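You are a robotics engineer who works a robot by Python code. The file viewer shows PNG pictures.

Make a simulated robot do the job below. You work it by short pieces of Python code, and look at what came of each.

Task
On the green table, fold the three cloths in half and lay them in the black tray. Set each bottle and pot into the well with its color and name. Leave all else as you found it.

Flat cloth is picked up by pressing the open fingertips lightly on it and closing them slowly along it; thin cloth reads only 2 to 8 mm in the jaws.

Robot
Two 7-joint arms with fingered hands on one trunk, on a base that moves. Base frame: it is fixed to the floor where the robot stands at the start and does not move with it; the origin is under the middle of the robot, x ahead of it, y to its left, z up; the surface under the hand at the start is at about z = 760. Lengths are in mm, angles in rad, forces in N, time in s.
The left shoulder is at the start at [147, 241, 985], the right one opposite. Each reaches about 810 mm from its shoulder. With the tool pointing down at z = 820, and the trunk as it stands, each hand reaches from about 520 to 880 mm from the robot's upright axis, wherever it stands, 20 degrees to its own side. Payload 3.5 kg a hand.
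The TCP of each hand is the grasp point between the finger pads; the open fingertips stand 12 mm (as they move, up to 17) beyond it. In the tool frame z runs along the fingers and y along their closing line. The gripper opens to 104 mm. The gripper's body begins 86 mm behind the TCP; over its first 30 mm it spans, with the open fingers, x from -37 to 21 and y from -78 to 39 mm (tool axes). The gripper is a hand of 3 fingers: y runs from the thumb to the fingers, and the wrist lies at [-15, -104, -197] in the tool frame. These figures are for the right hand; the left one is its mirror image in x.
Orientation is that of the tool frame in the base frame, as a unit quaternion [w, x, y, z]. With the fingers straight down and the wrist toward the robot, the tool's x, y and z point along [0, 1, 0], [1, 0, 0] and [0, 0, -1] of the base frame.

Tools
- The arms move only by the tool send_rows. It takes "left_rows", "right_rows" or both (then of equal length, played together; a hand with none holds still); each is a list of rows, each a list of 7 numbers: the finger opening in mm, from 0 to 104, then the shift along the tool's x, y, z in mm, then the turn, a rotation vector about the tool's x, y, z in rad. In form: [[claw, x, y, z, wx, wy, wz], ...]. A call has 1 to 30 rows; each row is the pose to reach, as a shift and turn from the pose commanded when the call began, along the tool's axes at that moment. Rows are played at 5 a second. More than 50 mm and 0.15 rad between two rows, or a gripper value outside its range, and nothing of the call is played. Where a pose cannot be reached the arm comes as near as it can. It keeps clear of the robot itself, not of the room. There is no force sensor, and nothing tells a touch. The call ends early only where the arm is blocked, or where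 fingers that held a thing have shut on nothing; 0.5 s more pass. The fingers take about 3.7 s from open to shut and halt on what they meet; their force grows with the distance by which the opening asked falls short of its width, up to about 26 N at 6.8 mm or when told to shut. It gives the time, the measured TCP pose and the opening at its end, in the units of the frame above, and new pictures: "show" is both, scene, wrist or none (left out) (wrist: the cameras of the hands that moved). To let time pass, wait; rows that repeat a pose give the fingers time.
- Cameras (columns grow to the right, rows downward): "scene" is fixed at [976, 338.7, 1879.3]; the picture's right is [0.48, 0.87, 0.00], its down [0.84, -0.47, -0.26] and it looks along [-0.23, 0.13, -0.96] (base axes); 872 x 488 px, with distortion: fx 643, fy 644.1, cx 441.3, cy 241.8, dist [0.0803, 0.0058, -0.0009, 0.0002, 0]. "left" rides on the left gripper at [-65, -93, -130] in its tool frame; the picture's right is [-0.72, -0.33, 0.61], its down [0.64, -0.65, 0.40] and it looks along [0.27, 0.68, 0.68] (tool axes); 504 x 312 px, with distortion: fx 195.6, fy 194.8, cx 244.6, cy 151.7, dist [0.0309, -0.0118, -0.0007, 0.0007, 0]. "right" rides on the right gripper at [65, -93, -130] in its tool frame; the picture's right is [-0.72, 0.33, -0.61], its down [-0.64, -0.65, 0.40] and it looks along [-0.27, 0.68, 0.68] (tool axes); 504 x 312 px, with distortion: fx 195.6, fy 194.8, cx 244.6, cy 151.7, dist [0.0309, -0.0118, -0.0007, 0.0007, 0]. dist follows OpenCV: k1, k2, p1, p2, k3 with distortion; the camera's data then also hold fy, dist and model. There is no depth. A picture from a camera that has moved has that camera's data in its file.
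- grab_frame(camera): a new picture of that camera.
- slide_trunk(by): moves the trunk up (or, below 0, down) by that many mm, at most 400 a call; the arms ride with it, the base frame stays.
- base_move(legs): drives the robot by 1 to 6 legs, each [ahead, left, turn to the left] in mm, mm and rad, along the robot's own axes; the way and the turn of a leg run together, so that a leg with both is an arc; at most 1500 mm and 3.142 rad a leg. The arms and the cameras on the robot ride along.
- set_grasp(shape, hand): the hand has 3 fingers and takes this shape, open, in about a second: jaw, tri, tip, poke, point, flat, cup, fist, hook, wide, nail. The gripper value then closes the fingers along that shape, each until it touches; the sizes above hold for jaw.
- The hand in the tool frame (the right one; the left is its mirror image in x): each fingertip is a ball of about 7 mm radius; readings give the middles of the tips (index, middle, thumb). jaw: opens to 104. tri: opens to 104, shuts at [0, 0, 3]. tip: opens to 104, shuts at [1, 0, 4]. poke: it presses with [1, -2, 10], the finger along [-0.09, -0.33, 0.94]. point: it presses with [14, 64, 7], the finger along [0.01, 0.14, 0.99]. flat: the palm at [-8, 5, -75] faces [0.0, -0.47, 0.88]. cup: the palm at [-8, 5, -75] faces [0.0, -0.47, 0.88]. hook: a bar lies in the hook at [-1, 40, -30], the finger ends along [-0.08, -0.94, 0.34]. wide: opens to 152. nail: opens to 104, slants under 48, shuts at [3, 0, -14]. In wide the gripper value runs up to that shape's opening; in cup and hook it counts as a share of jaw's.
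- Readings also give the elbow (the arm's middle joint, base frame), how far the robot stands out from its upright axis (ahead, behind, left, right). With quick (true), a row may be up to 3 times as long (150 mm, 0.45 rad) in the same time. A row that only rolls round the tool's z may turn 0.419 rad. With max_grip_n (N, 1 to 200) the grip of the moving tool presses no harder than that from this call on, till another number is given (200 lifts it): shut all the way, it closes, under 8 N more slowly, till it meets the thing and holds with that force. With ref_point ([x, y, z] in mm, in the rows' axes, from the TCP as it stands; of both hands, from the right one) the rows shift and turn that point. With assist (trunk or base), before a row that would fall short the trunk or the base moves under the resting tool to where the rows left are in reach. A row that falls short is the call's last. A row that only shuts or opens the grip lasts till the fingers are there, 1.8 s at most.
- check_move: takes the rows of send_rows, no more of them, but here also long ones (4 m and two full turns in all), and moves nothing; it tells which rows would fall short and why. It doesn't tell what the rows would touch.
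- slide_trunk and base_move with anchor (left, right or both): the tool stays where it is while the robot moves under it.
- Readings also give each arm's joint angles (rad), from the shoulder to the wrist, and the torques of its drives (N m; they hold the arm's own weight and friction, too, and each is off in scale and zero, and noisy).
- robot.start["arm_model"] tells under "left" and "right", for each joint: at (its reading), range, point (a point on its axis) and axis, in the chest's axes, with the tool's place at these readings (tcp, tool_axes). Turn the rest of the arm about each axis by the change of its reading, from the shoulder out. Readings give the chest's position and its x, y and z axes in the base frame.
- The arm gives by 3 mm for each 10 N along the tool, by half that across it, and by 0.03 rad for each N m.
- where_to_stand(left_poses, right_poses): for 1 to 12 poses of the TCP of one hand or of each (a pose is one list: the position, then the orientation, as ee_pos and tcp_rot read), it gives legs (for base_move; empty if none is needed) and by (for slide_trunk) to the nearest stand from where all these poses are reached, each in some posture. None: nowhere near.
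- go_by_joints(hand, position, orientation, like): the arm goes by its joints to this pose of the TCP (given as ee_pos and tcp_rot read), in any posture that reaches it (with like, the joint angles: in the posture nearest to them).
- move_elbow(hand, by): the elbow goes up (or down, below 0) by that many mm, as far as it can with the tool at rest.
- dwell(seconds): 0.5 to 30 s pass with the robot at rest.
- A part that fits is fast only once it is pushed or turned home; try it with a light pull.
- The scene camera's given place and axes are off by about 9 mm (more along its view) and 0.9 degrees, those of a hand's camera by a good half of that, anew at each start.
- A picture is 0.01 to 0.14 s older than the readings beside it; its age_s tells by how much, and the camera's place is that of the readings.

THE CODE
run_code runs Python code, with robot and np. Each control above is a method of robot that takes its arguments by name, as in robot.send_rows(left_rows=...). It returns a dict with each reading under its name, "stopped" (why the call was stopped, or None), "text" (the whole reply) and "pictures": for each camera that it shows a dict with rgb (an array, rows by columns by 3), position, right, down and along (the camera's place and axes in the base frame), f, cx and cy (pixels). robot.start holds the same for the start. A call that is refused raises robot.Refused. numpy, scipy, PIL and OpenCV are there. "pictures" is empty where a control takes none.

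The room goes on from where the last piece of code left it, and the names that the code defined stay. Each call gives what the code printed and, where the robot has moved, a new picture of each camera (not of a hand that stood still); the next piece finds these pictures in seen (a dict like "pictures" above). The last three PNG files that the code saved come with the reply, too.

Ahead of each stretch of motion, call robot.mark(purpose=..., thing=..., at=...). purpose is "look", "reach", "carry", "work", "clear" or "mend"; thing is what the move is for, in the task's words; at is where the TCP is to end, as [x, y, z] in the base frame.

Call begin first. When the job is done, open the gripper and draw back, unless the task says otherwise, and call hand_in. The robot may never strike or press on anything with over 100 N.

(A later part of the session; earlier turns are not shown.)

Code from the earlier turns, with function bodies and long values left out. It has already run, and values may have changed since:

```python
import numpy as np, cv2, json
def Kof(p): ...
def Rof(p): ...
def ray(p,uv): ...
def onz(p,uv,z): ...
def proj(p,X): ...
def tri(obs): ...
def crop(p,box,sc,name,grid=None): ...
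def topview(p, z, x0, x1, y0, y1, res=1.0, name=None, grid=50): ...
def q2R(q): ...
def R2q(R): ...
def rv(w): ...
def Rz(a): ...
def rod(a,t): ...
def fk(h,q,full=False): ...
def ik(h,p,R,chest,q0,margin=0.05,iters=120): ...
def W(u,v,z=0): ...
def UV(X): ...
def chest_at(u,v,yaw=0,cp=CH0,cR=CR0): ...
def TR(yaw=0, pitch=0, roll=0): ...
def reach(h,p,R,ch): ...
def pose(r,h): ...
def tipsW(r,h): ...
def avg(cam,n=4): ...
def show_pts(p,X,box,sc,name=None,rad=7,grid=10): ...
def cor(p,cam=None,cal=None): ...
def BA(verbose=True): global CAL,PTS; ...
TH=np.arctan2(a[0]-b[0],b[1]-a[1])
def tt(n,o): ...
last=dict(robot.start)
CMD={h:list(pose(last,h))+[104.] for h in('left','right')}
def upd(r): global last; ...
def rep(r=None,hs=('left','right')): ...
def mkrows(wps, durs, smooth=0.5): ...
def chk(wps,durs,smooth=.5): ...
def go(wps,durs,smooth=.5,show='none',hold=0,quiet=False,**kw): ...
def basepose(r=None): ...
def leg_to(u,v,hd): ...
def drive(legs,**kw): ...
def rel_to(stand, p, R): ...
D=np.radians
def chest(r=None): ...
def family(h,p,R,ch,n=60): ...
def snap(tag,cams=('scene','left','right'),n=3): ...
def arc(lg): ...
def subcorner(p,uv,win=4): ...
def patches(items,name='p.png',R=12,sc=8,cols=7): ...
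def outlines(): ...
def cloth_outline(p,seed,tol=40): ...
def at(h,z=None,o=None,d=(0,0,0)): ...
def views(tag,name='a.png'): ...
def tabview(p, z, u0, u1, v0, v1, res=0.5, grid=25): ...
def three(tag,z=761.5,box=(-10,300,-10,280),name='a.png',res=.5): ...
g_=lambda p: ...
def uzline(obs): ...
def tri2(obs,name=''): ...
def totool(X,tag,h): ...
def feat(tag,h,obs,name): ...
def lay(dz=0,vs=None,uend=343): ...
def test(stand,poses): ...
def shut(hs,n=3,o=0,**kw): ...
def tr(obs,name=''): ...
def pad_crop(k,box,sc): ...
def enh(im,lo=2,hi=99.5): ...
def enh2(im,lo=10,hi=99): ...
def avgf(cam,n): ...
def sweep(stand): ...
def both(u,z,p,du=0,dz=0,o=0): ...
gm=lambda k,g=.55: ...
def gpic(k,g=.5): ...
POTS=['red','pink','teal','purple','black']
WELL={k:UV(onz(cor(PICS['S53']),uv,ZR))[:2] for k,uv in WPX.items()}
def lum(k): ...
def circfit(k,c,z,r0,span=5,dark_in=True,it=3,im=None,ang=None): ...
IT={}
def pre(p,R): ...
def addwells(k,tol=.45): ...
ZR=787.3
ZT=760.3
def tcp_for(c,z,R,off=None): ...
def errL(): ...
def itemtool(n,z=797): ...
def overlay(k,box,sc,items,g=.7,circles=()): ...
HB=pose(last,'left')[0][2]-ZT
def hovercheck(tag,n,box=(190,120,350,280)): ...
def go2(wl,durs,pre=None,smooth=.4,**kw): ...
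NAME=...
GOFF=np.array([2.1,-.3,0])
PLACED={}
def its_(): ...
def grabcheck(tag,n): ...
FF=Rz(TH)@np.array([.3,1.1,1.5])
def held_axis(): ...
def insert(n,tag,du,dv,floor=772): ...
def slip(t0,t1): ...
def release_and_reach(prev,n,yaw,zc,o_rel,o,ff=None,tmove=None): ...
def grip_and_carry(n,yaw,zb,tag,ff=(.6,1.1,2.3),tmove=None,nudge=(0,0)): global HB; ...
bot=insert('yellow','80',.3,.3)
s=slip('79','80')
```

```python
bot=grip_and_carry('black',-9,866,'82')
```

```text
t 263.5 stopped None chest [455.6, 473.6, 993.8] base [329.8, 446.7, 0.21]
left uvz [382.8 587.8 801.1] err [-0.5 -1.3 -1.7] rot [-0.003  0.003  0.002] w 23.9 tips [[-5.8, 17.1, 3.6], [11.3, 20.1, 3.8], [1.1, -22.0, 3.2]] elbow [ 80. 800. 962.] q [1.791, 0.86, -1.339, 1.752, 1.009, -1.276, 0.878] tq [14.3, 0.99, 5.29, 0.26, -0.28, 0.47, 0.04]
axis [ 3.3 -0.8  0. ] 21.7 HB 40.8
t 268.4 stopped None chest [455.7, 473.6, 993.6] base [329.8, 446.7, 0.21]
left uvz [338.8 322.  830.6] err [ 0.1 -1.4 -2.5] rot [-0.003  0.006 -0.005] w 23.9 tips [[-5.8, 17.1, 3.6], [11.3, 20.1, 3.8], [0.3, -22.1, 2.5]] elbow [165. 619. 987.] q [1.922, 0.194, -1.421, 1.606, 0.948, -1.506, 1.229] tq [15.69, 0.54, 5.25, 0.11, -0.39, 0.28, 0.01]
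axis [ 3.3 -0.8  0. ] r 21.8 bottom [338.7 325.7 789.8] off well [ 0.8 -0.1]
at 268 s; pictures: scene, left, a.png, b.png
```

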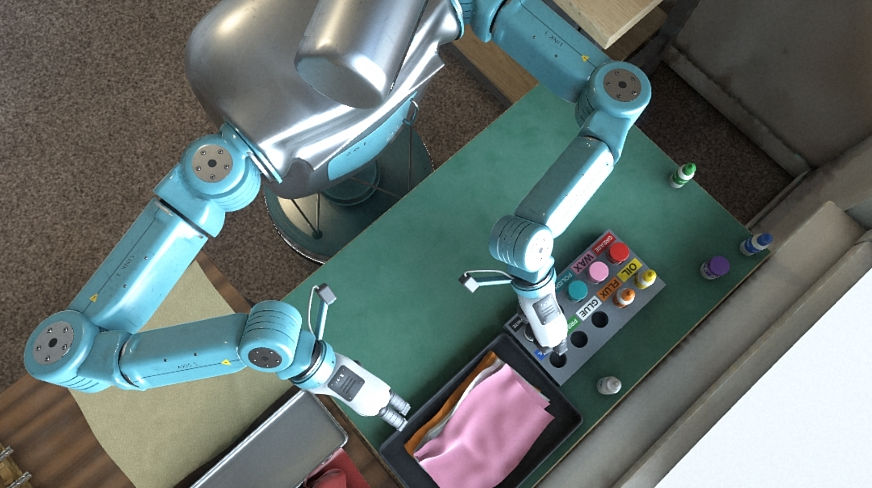

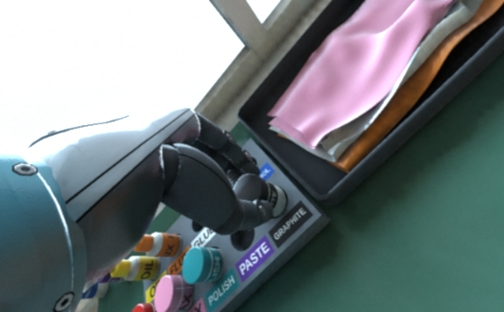

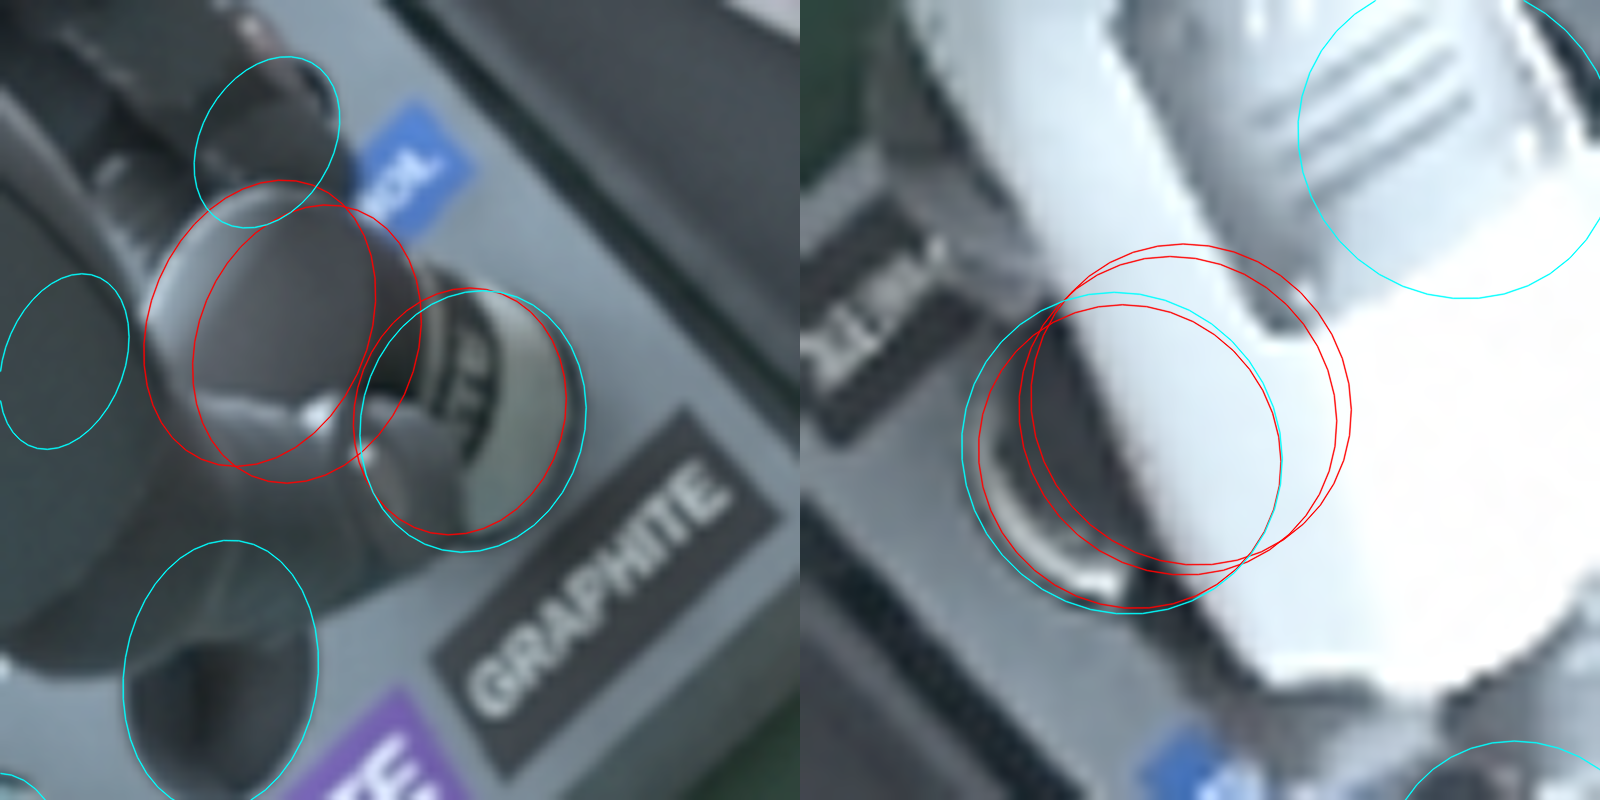

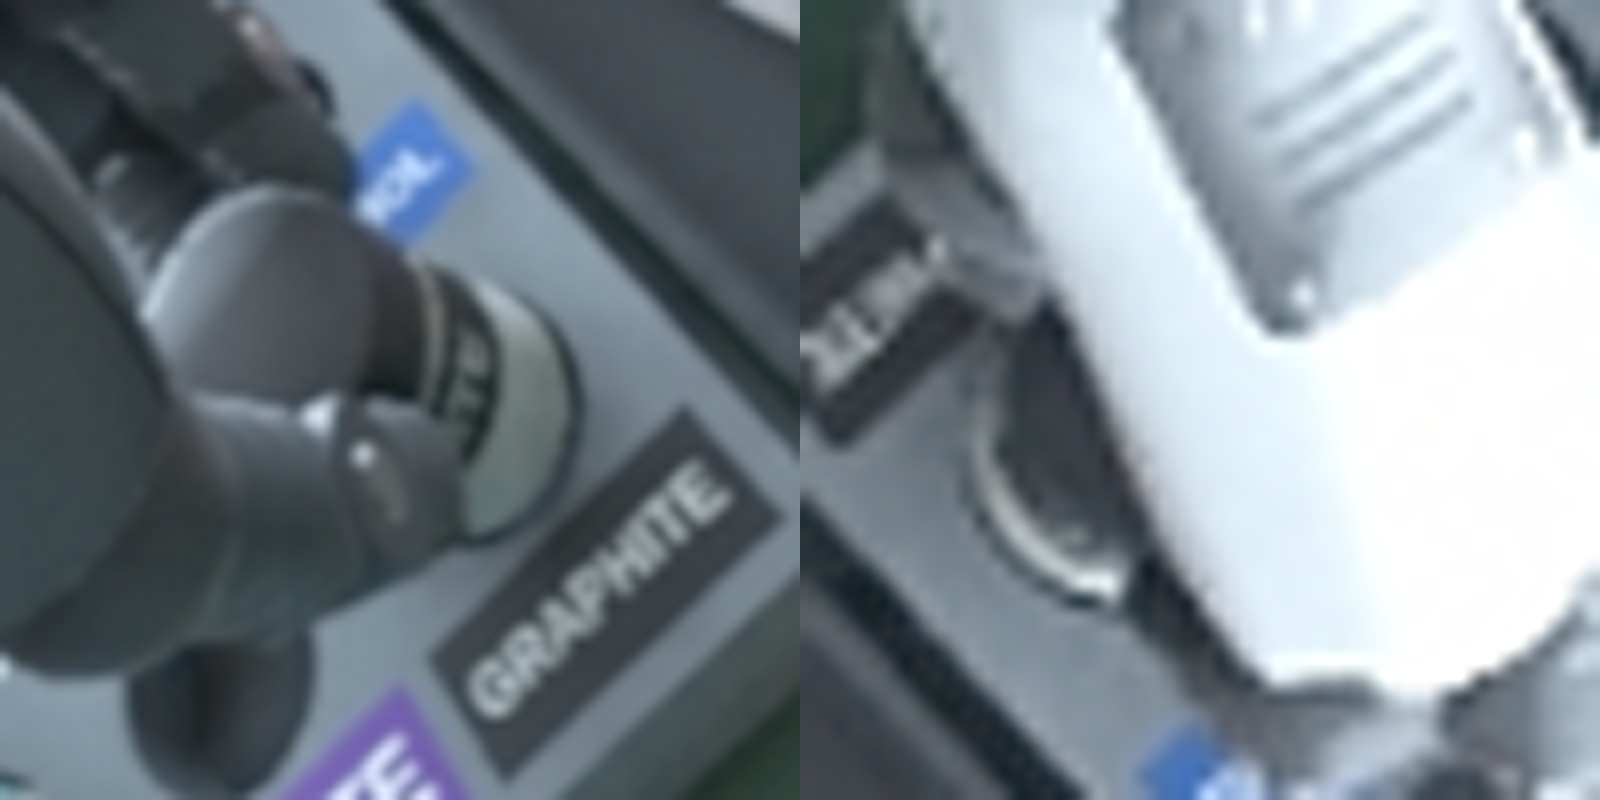

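```python
bot=insert('black','83',-.2,.3);s=slip('82','83');print('slip',s)
if bot[2]<773.8 and np.abs(s).max()<=1:
    r=release_and_reach('black','white',-12,868,42,40)
    grabcheck('84','white')
```

```text
t 270.2 stopped None chest [455.7, 473.6, 993.3] base [329.8, 446.7, 0.21]
left uvz [338.3 322.4 812.6] err [-0.2 -1.4 -1.5] rot [-0.003  0.006 -0.005] w 23.9 tips [[-5.8, 17.1, 3.6], [11.3, 20.1, 3.8], [0.3, -22.1, 2.5]] elbow [164. 621. 980.] q [1.902, 0.201, -1.456, 1.616, 0.927, -1.477, 1.251] tq [14.3, 0.22, 4.64, 0.15, -0.19, 0.21, 0.09]
axis [ 3.3 -0.8  0. ] r 21.8 bottom [338.1 326.  771.8] off well [0.2 0.2]
slip [0 0]
t 274.5 stopped None chest [455.8, 473.6, 993.4] base [329.8, 446.7, 0.21]
left uvz [483.1 356.8 807.9] err [-0.3 -0.9 -2.1] rot [-0.001 -0.001 -0.006] w 40.0 tips [[-5.9, 27.5, 3.9], [12.0, 28.0, 4.1], [0.0, -27.7, 3.1]] elbow [166. 566. 978.] q [1.888, 0.017, -1.368, 0.805, 1.033, -1.141, 0.628] tq [17.89, 0.36, 3.35, 1.15, -0.18, 0.6, 0.08]
[ 1.9 -0.3 10.9]
at 275 s; pictures: scene, left, b.png, a.png
```

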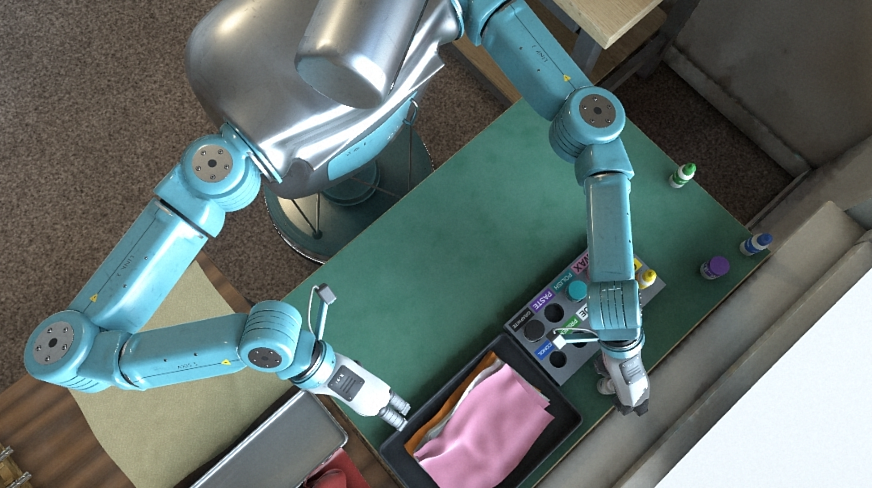

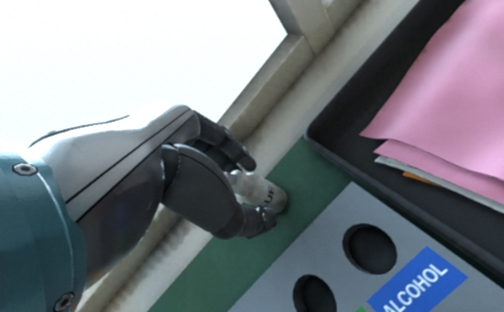

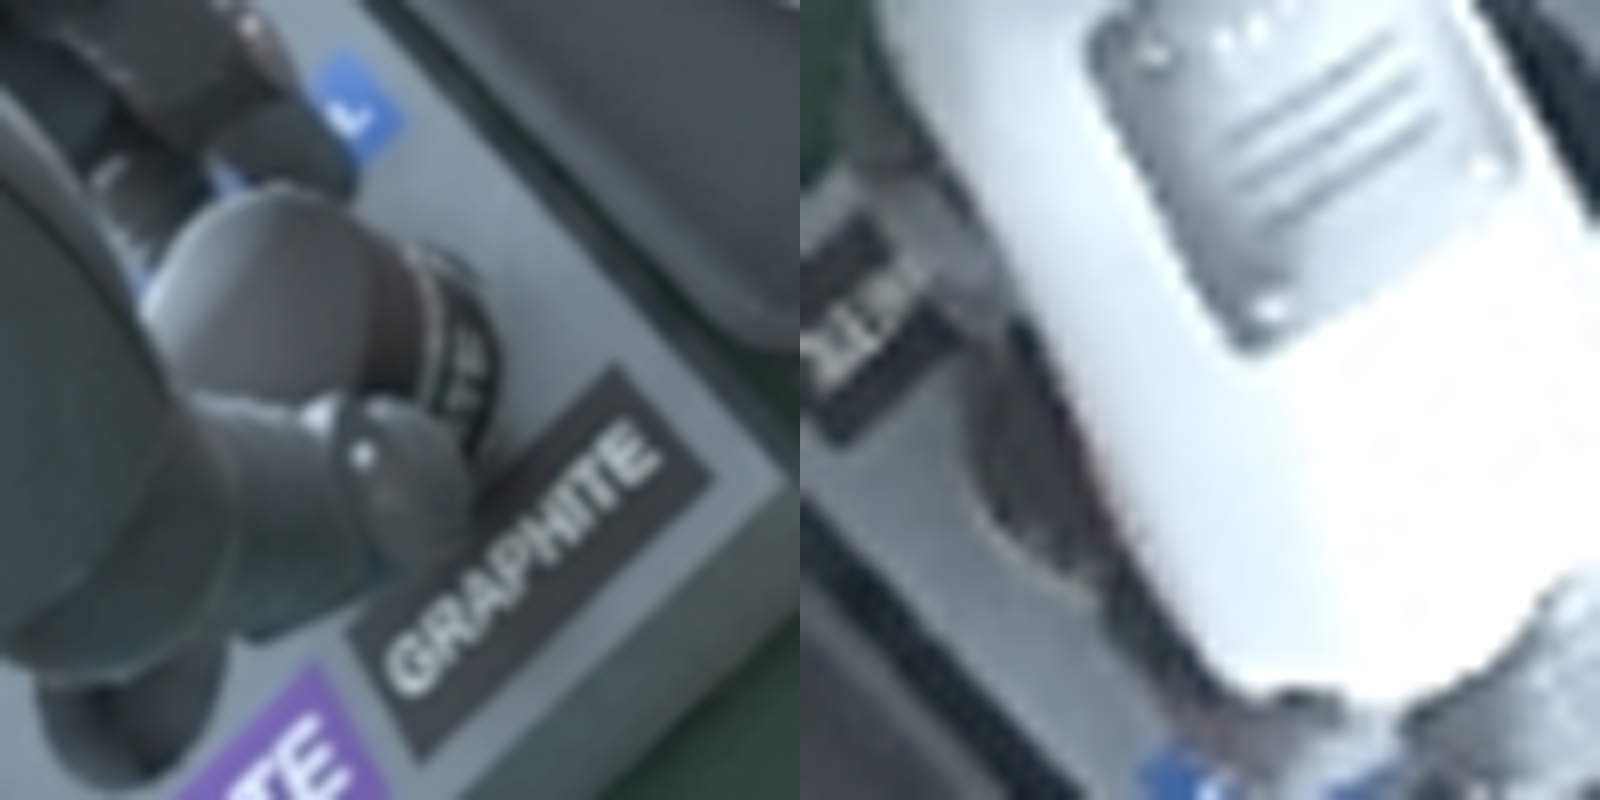

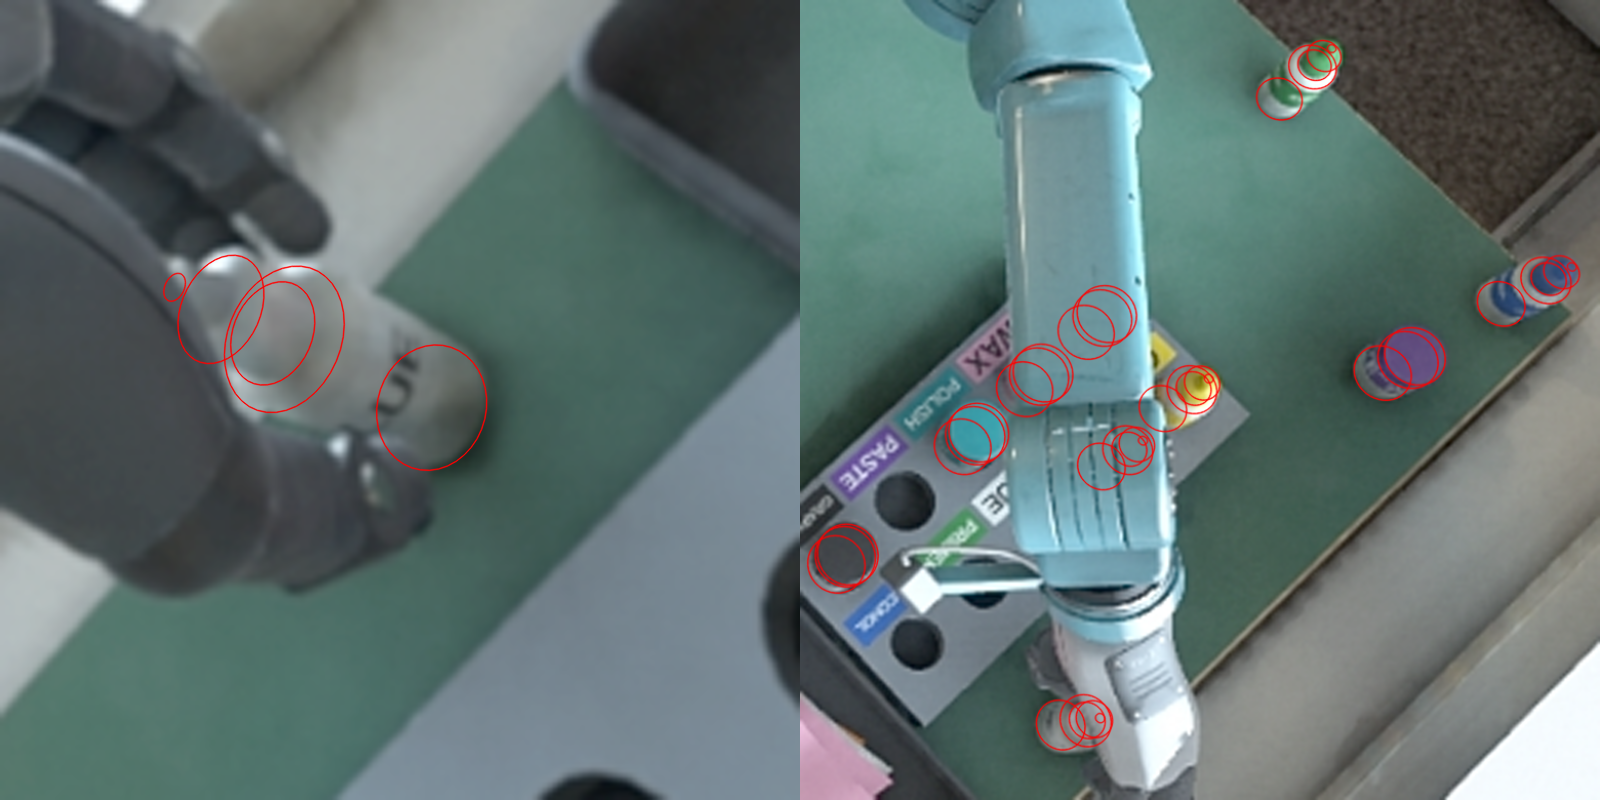

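```python
bot=grip_and_carry('white',-7,806,'85')
```

```text
t 276.3 stopped None chest [455.8, 473.6, 993.4] base [329.8, 446.7, 0.21]
left uvz [483.1 356.7 808. ] err [-0.3 -1.  -2. ] rot [-0.001 -0.001 -0.006] w 16.1 tips [[-6.4, 11.9, 5.6], [10.7, 15.4, 2.5], [0.8, -21.2, 2.6]] elbow [166. 566. 978.] q [1.888, 0.017, -1.368, 0.805, 1.033, -1.141, 0.628] tq [18.44, 0.01, 3.26, 0.9, -0.15, 0.47, 0.03]
axis [ 3.1 -1.3  0. ] 19.0 HB 47.7
t 278.9 stopped None chest [455.4, 473.5, 994.1] base [329.8, 446.7, 0.21]
left uvz [399.2 422.8 838.1] err [-0.2 -0.8 -1.9] rot [-0.003 -0.     0.002] w 16.4 tips [[-6.9, 13.3, 5.2], [11.3, 14.6, 4.1], [0.8, -21.2, 2.6]] elbow [150. 684. 988.] q [1.918, 0.414, -1.391, 1.534, 1.009, -1.381, 0.995] tq [16.26, -0.35, 5.14, -0.08, -0.28, 0.33, 0.03]
axis [ 2.5 -1.2  0. ] r 18.9 bottom [398.5 425.4 790.4] off well [ 0.6 -0.4]
at 279 s; pictures: scene, left, a.png, b.png
```

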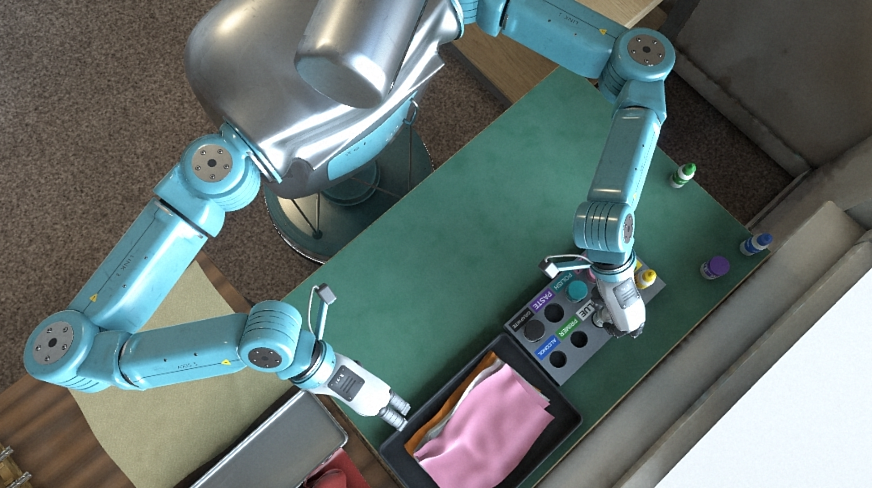

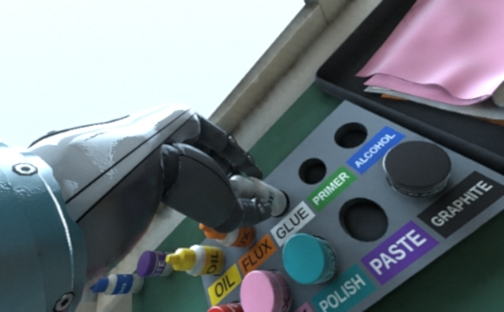

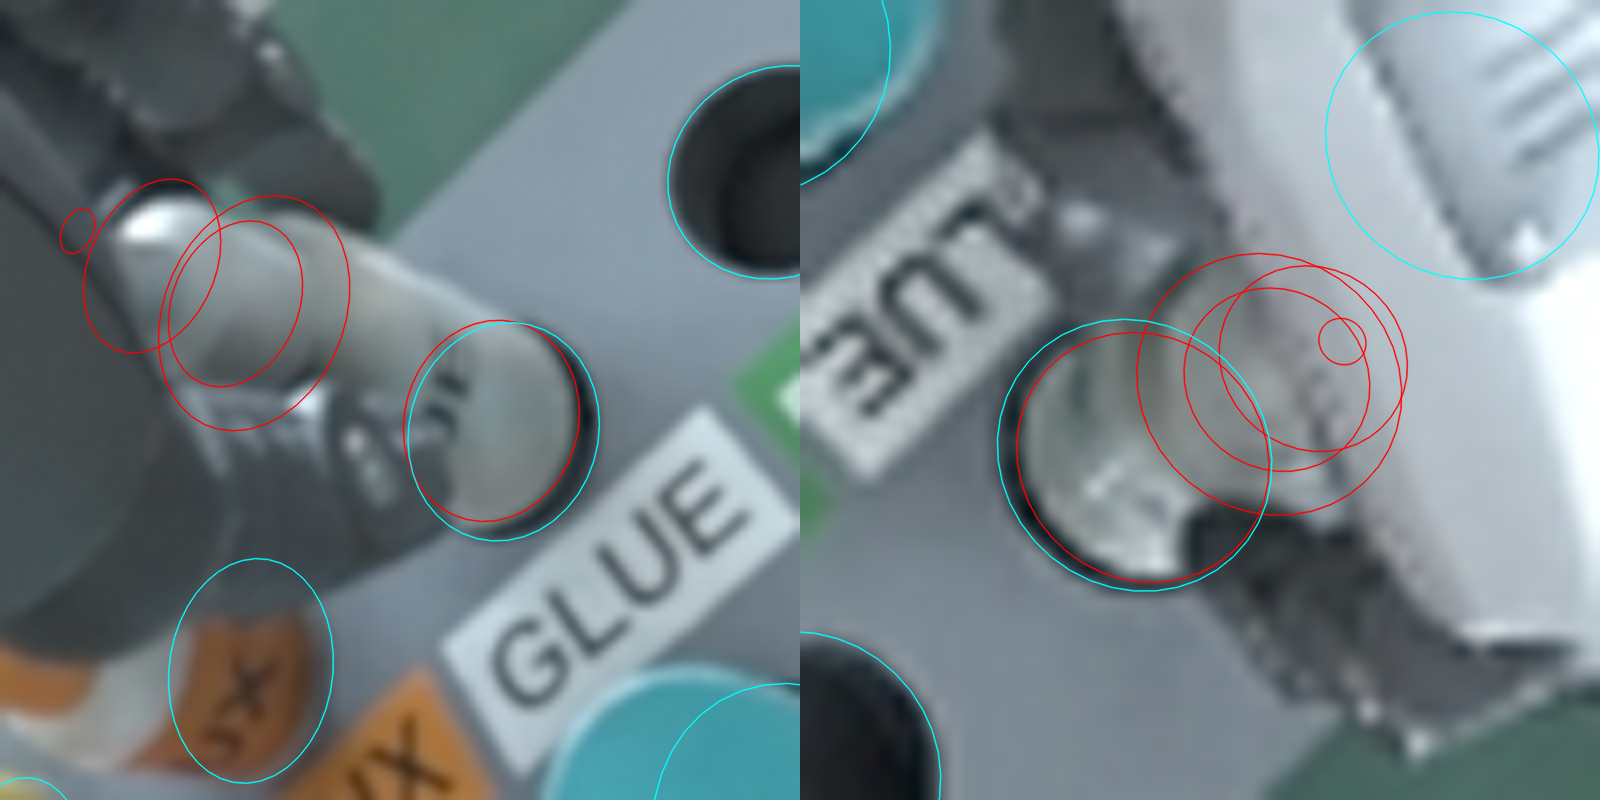

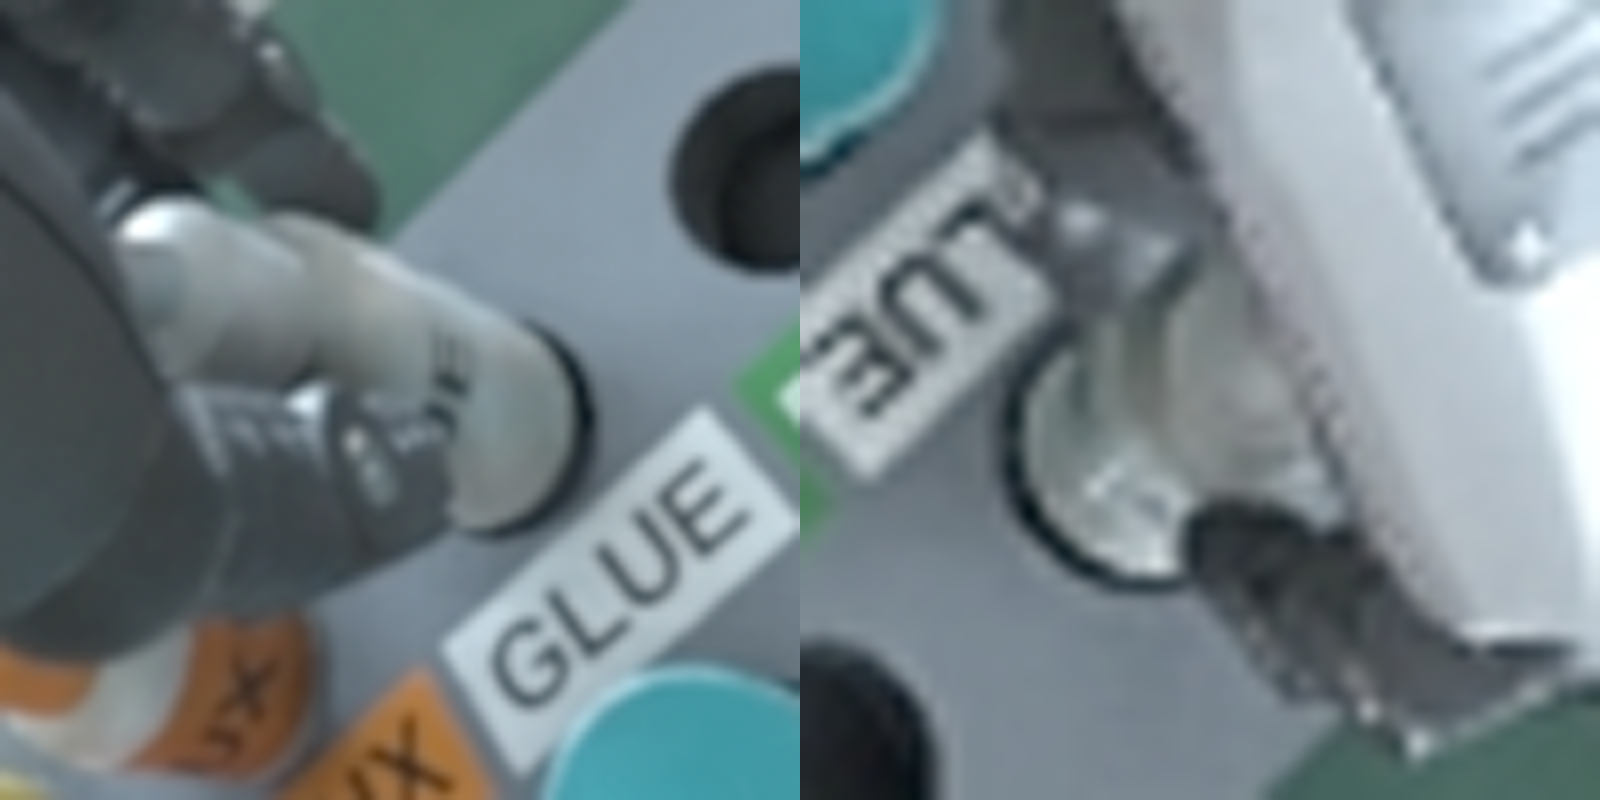

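```python
IT['purple']=np.array([467.3,638.8,803.4])
bot=insert('white','86',0,-.3);s=slip('85','86');print('slip',s)
if bot[2]<773.8 and np.abs(s).max()<=1:
    r=release_and_reach('white','purple',-7,882,36,45)
    grabcheck('87','purple')
```

```text
t 280.7 stopped None chest [455.3, 473.5, 994.1] base [329.8, 446.7, 0.21]
left uvz [399.5 422.4 819.6] err [ 0.  -1.  -0.8] rot [-0.003 -0.     0.002] w 16.4 tips [[-6.9, 13.3, 5.2], [11.3, 14.6, 4.1], [0.8, -21.2, 2.6]] elbow [150. 685. 977.] q [1.883, 0.415, -1.403, 1.541, 0.976, -1.358, 1.009] tq [15.18, 0.63, 4.72, 0.24, -0.29, 0.39, 0.06]
axis [ 2.5 -1.2  0. ] r 18.9 bottom [398.7 425.  771.9] off well [ 0.8 -0.9]
slip [0 0]
t 285.9 stopped None chest [455.2, 473.5, 994.5] base [329.8, 446.7, 0.21]
left uvz [467.2 636.5 800.8] err [-0.4 -1.3 -2. ] rot [-0.004  0.001  0.002] w 43.7 tips [[-5.3, 29.4, 3.9], [11.1, 29.4, 4.9], [0.3, -30.5, 2.4]] elbow [106. 766. 963.] q [1.799, 0.717, -1.293, 1.223, 1.173, -1.107, 0.393] tq [16.07, 1.1, 4.66, 0.67, -0.07, 0.66, 0.06]
[ 2.3 -0.2  3.8]
at 286 s; pictures: scene, left, b.png, a.png
```

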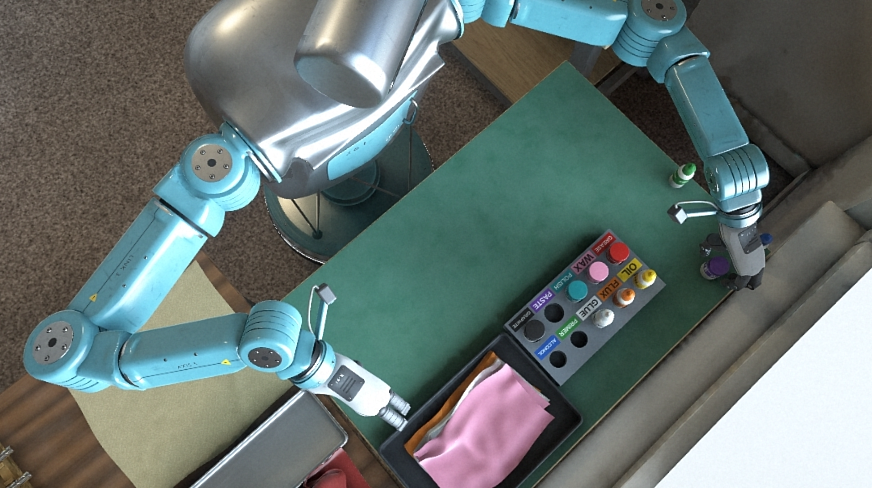

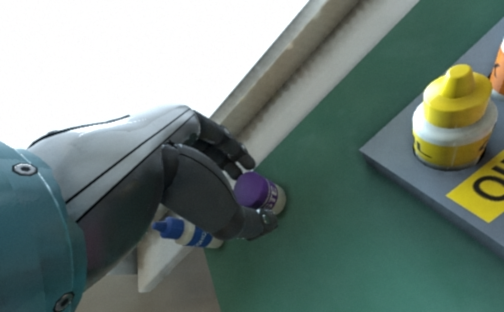

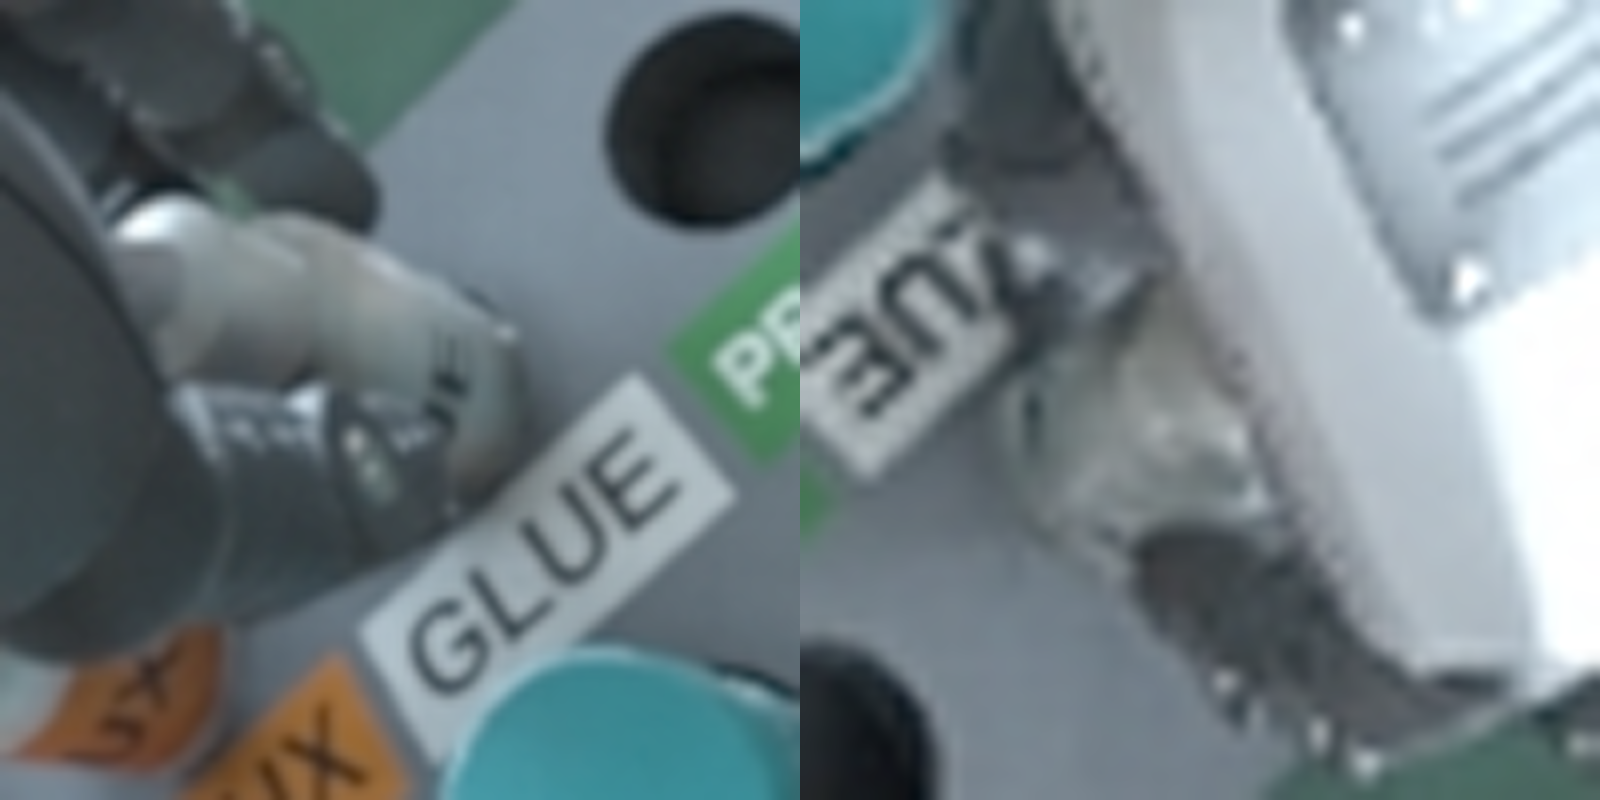

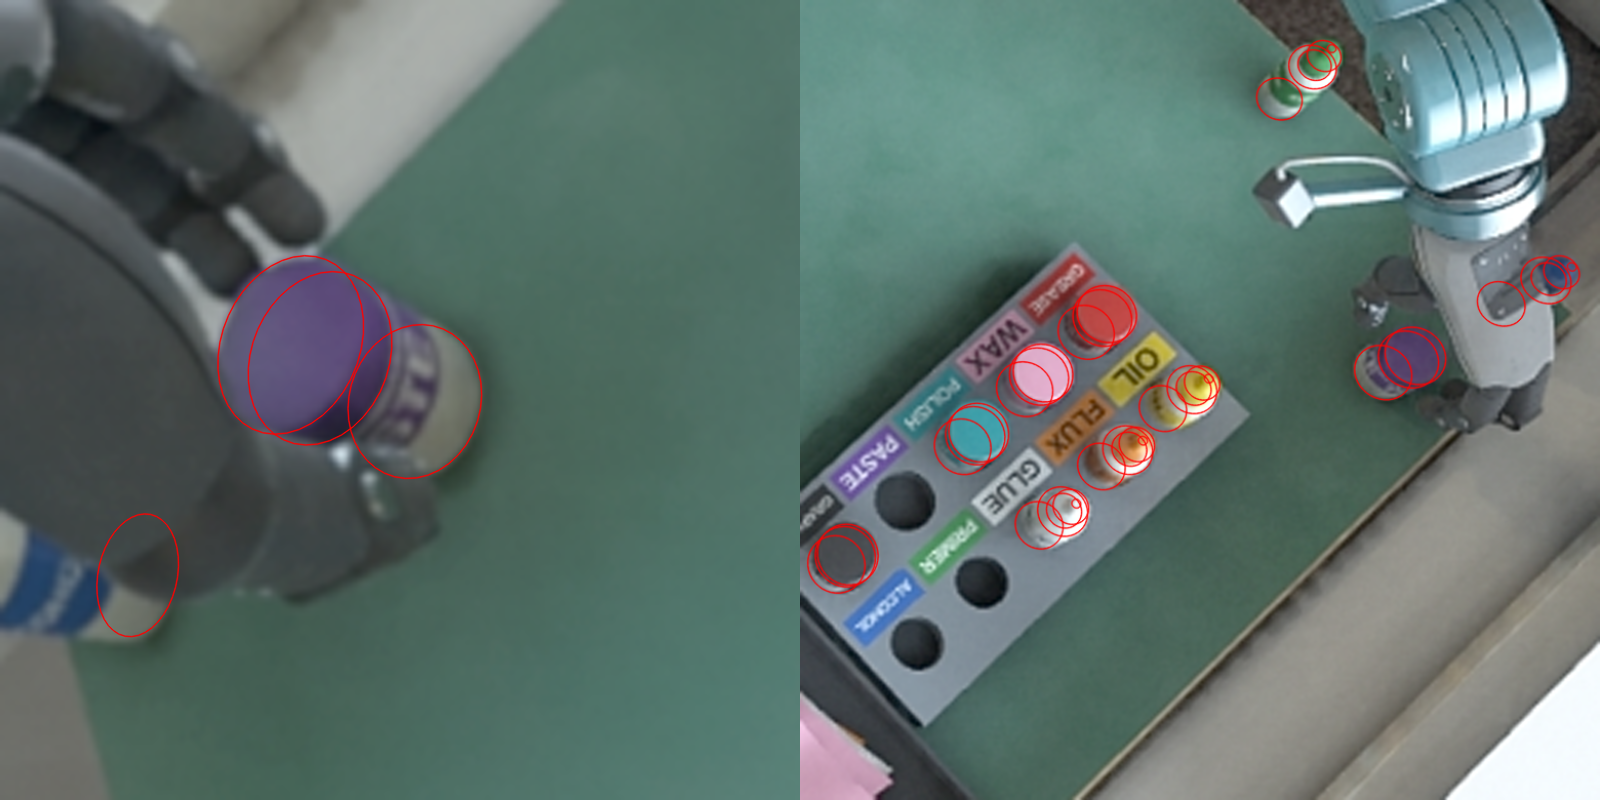

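```python
bot=grip_and_carry('purple',-8,868,'88',ff=(.4,1.3,2.3))
```

```text
t 287.5 stopped None chest [455.2, 473.5, 994.5] base [329.8, 446.7, 0.21]
left uvz [467.2 636.4 800.7] err [-0.5 -1.4 -2.1] rot [-0.003 -0.     0.002] w 26.8 tips [[-6.2, 19.0, 4.7], [11.9, 20.1, 4.0], [-0.4, -21.2, 2.8]] elbow [106. 766. 963.] q [1.799, 0.717, -1.293, 1.223, 1.173, -1.107, 0.394] tq [16.76, 1.01, 5.06, 0.66, -0.02, 0.65, 0.06]
axis [ 2.7 -0.5  0. ] 21.6 HB 40.4
t 292.6 stopped None chest [455.4, 473.5, 994.2] base [329.8, 446.7, 0.21]
left uvz [338.3 372.9 830.8] err [-0.2 -1.5 -1.9] rot [-0.001 -0.004  0.002] w 26.8 tips [[-6.2, 19.0, 4.7], [11.1, 20.1, 4.2], [-0.4, -21.2, 2.8]] elbow [156. 668. 988.] q [1.922, 0.356, -1.422, 1.735, 0.974, -1.487, 1.218] tq [15.04, 0.55, 5.36, -0.25, -0.46, 0.41, 0.01]
axis [ 2.6 -0.5  0. ] r 21.5 bottom [338.1 375.3 790.4] off well [ 0.2 -0.5]
at 293 s; pictures: scene, left, a.png, b.png
```

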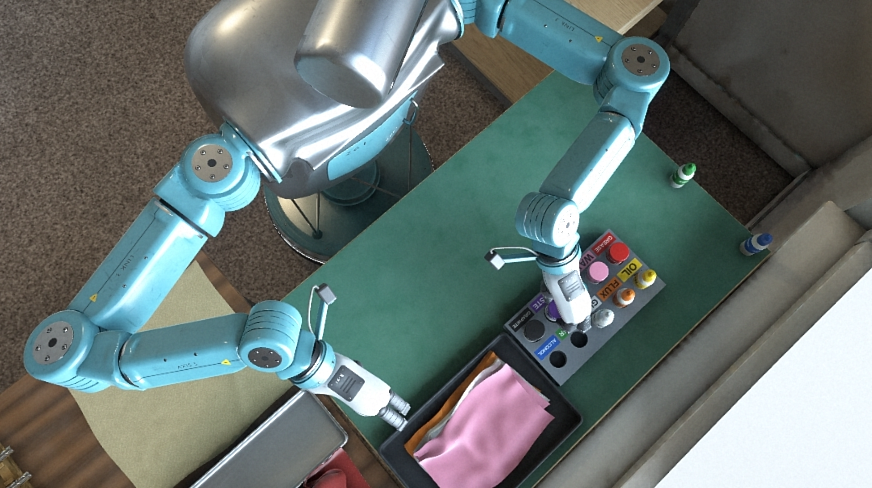

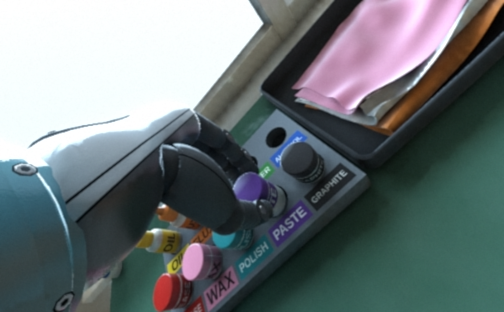

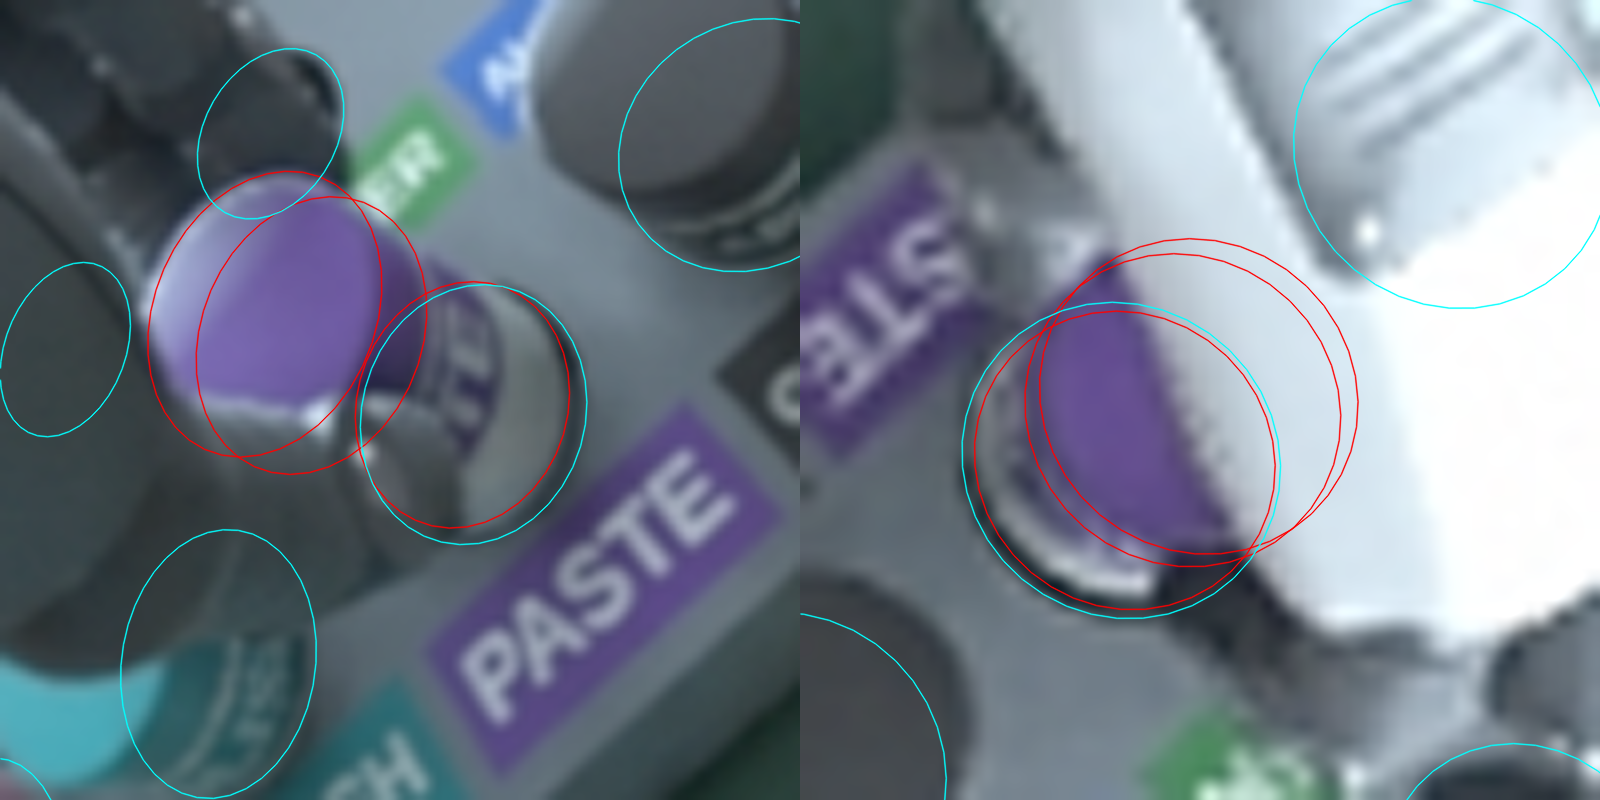

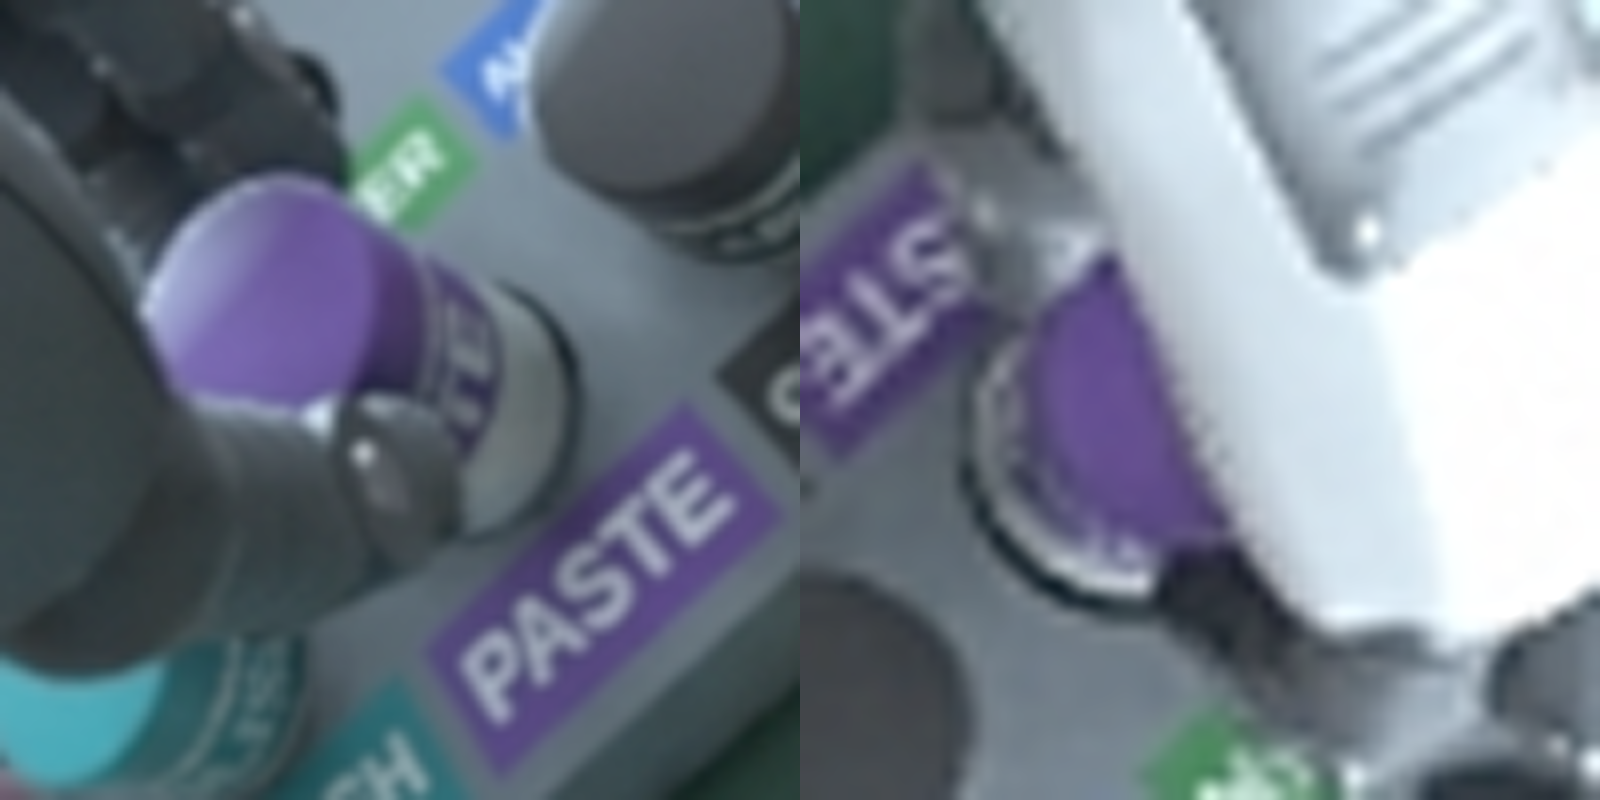

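```python
IT['green']=np.array([314.2,719.0,840]);IT['blue']=np.array([484.1,719.6,840])
bot=insert('purple','89',.1,-.2);s=slip('88','89');print('slip',s)
if bot[2]<773.8 and np.abs(s).max()<=1:
    r=release_and_reach('purple','green',-10,876,42,40)
    grabcheck('90','green')
```

```text
t 294.4 stopped None chest [455.3, 473.5, 994.2] base [329.8, 446.7, 0.21]
left uvz [338.4 372.7 812.2] err [-0.1 -1.5 -0.9] rot [-0.003 -0.003  0.002] w 26.8 tips [[-6.2, 19.0, 4.7], [11.1, 20.1, 4.2], [-0.4, -21.2, 2.8]] elbow [155. 669. 977.] q [1.885, 0.36, -1.442, 1.74, 0.935, -1.464, 1.232] tq [14.37, 0.16, 4.7, -0.06, -0.26, 0.22, -0.01]
axis [ 2.6 -0.5  0. ] r 21.5 bottom [338.4 375.2 771.8] off well [ 0.5 -0.6]
slip [0 0]
t 300.0 stopped None chest [455.4, 473.5, 994.1] base [329.8, 446.7, 0.21]
left uvz [313.4 716.6 808.3] err [-1.  -1.4 -1.7] rot [-0.004 -0.001  0.002] w 40.3 tips [[-5.8, 28.1, 4.2], [11.0, 27.7, 3.7], [0.0, -28.0, 3.0]] elbow [-36. 874. 977.] q [1.768, 1.321, -1.316, 1.894, 1.299, -1.075, 0.445] tq [9.48, 2.21, 5.49, 0.11, -0.09, 0.64, 0.06]
[ 2.5  0.3 11.3]
at 300 s; pictures: scene, left, b.png, a.png
```

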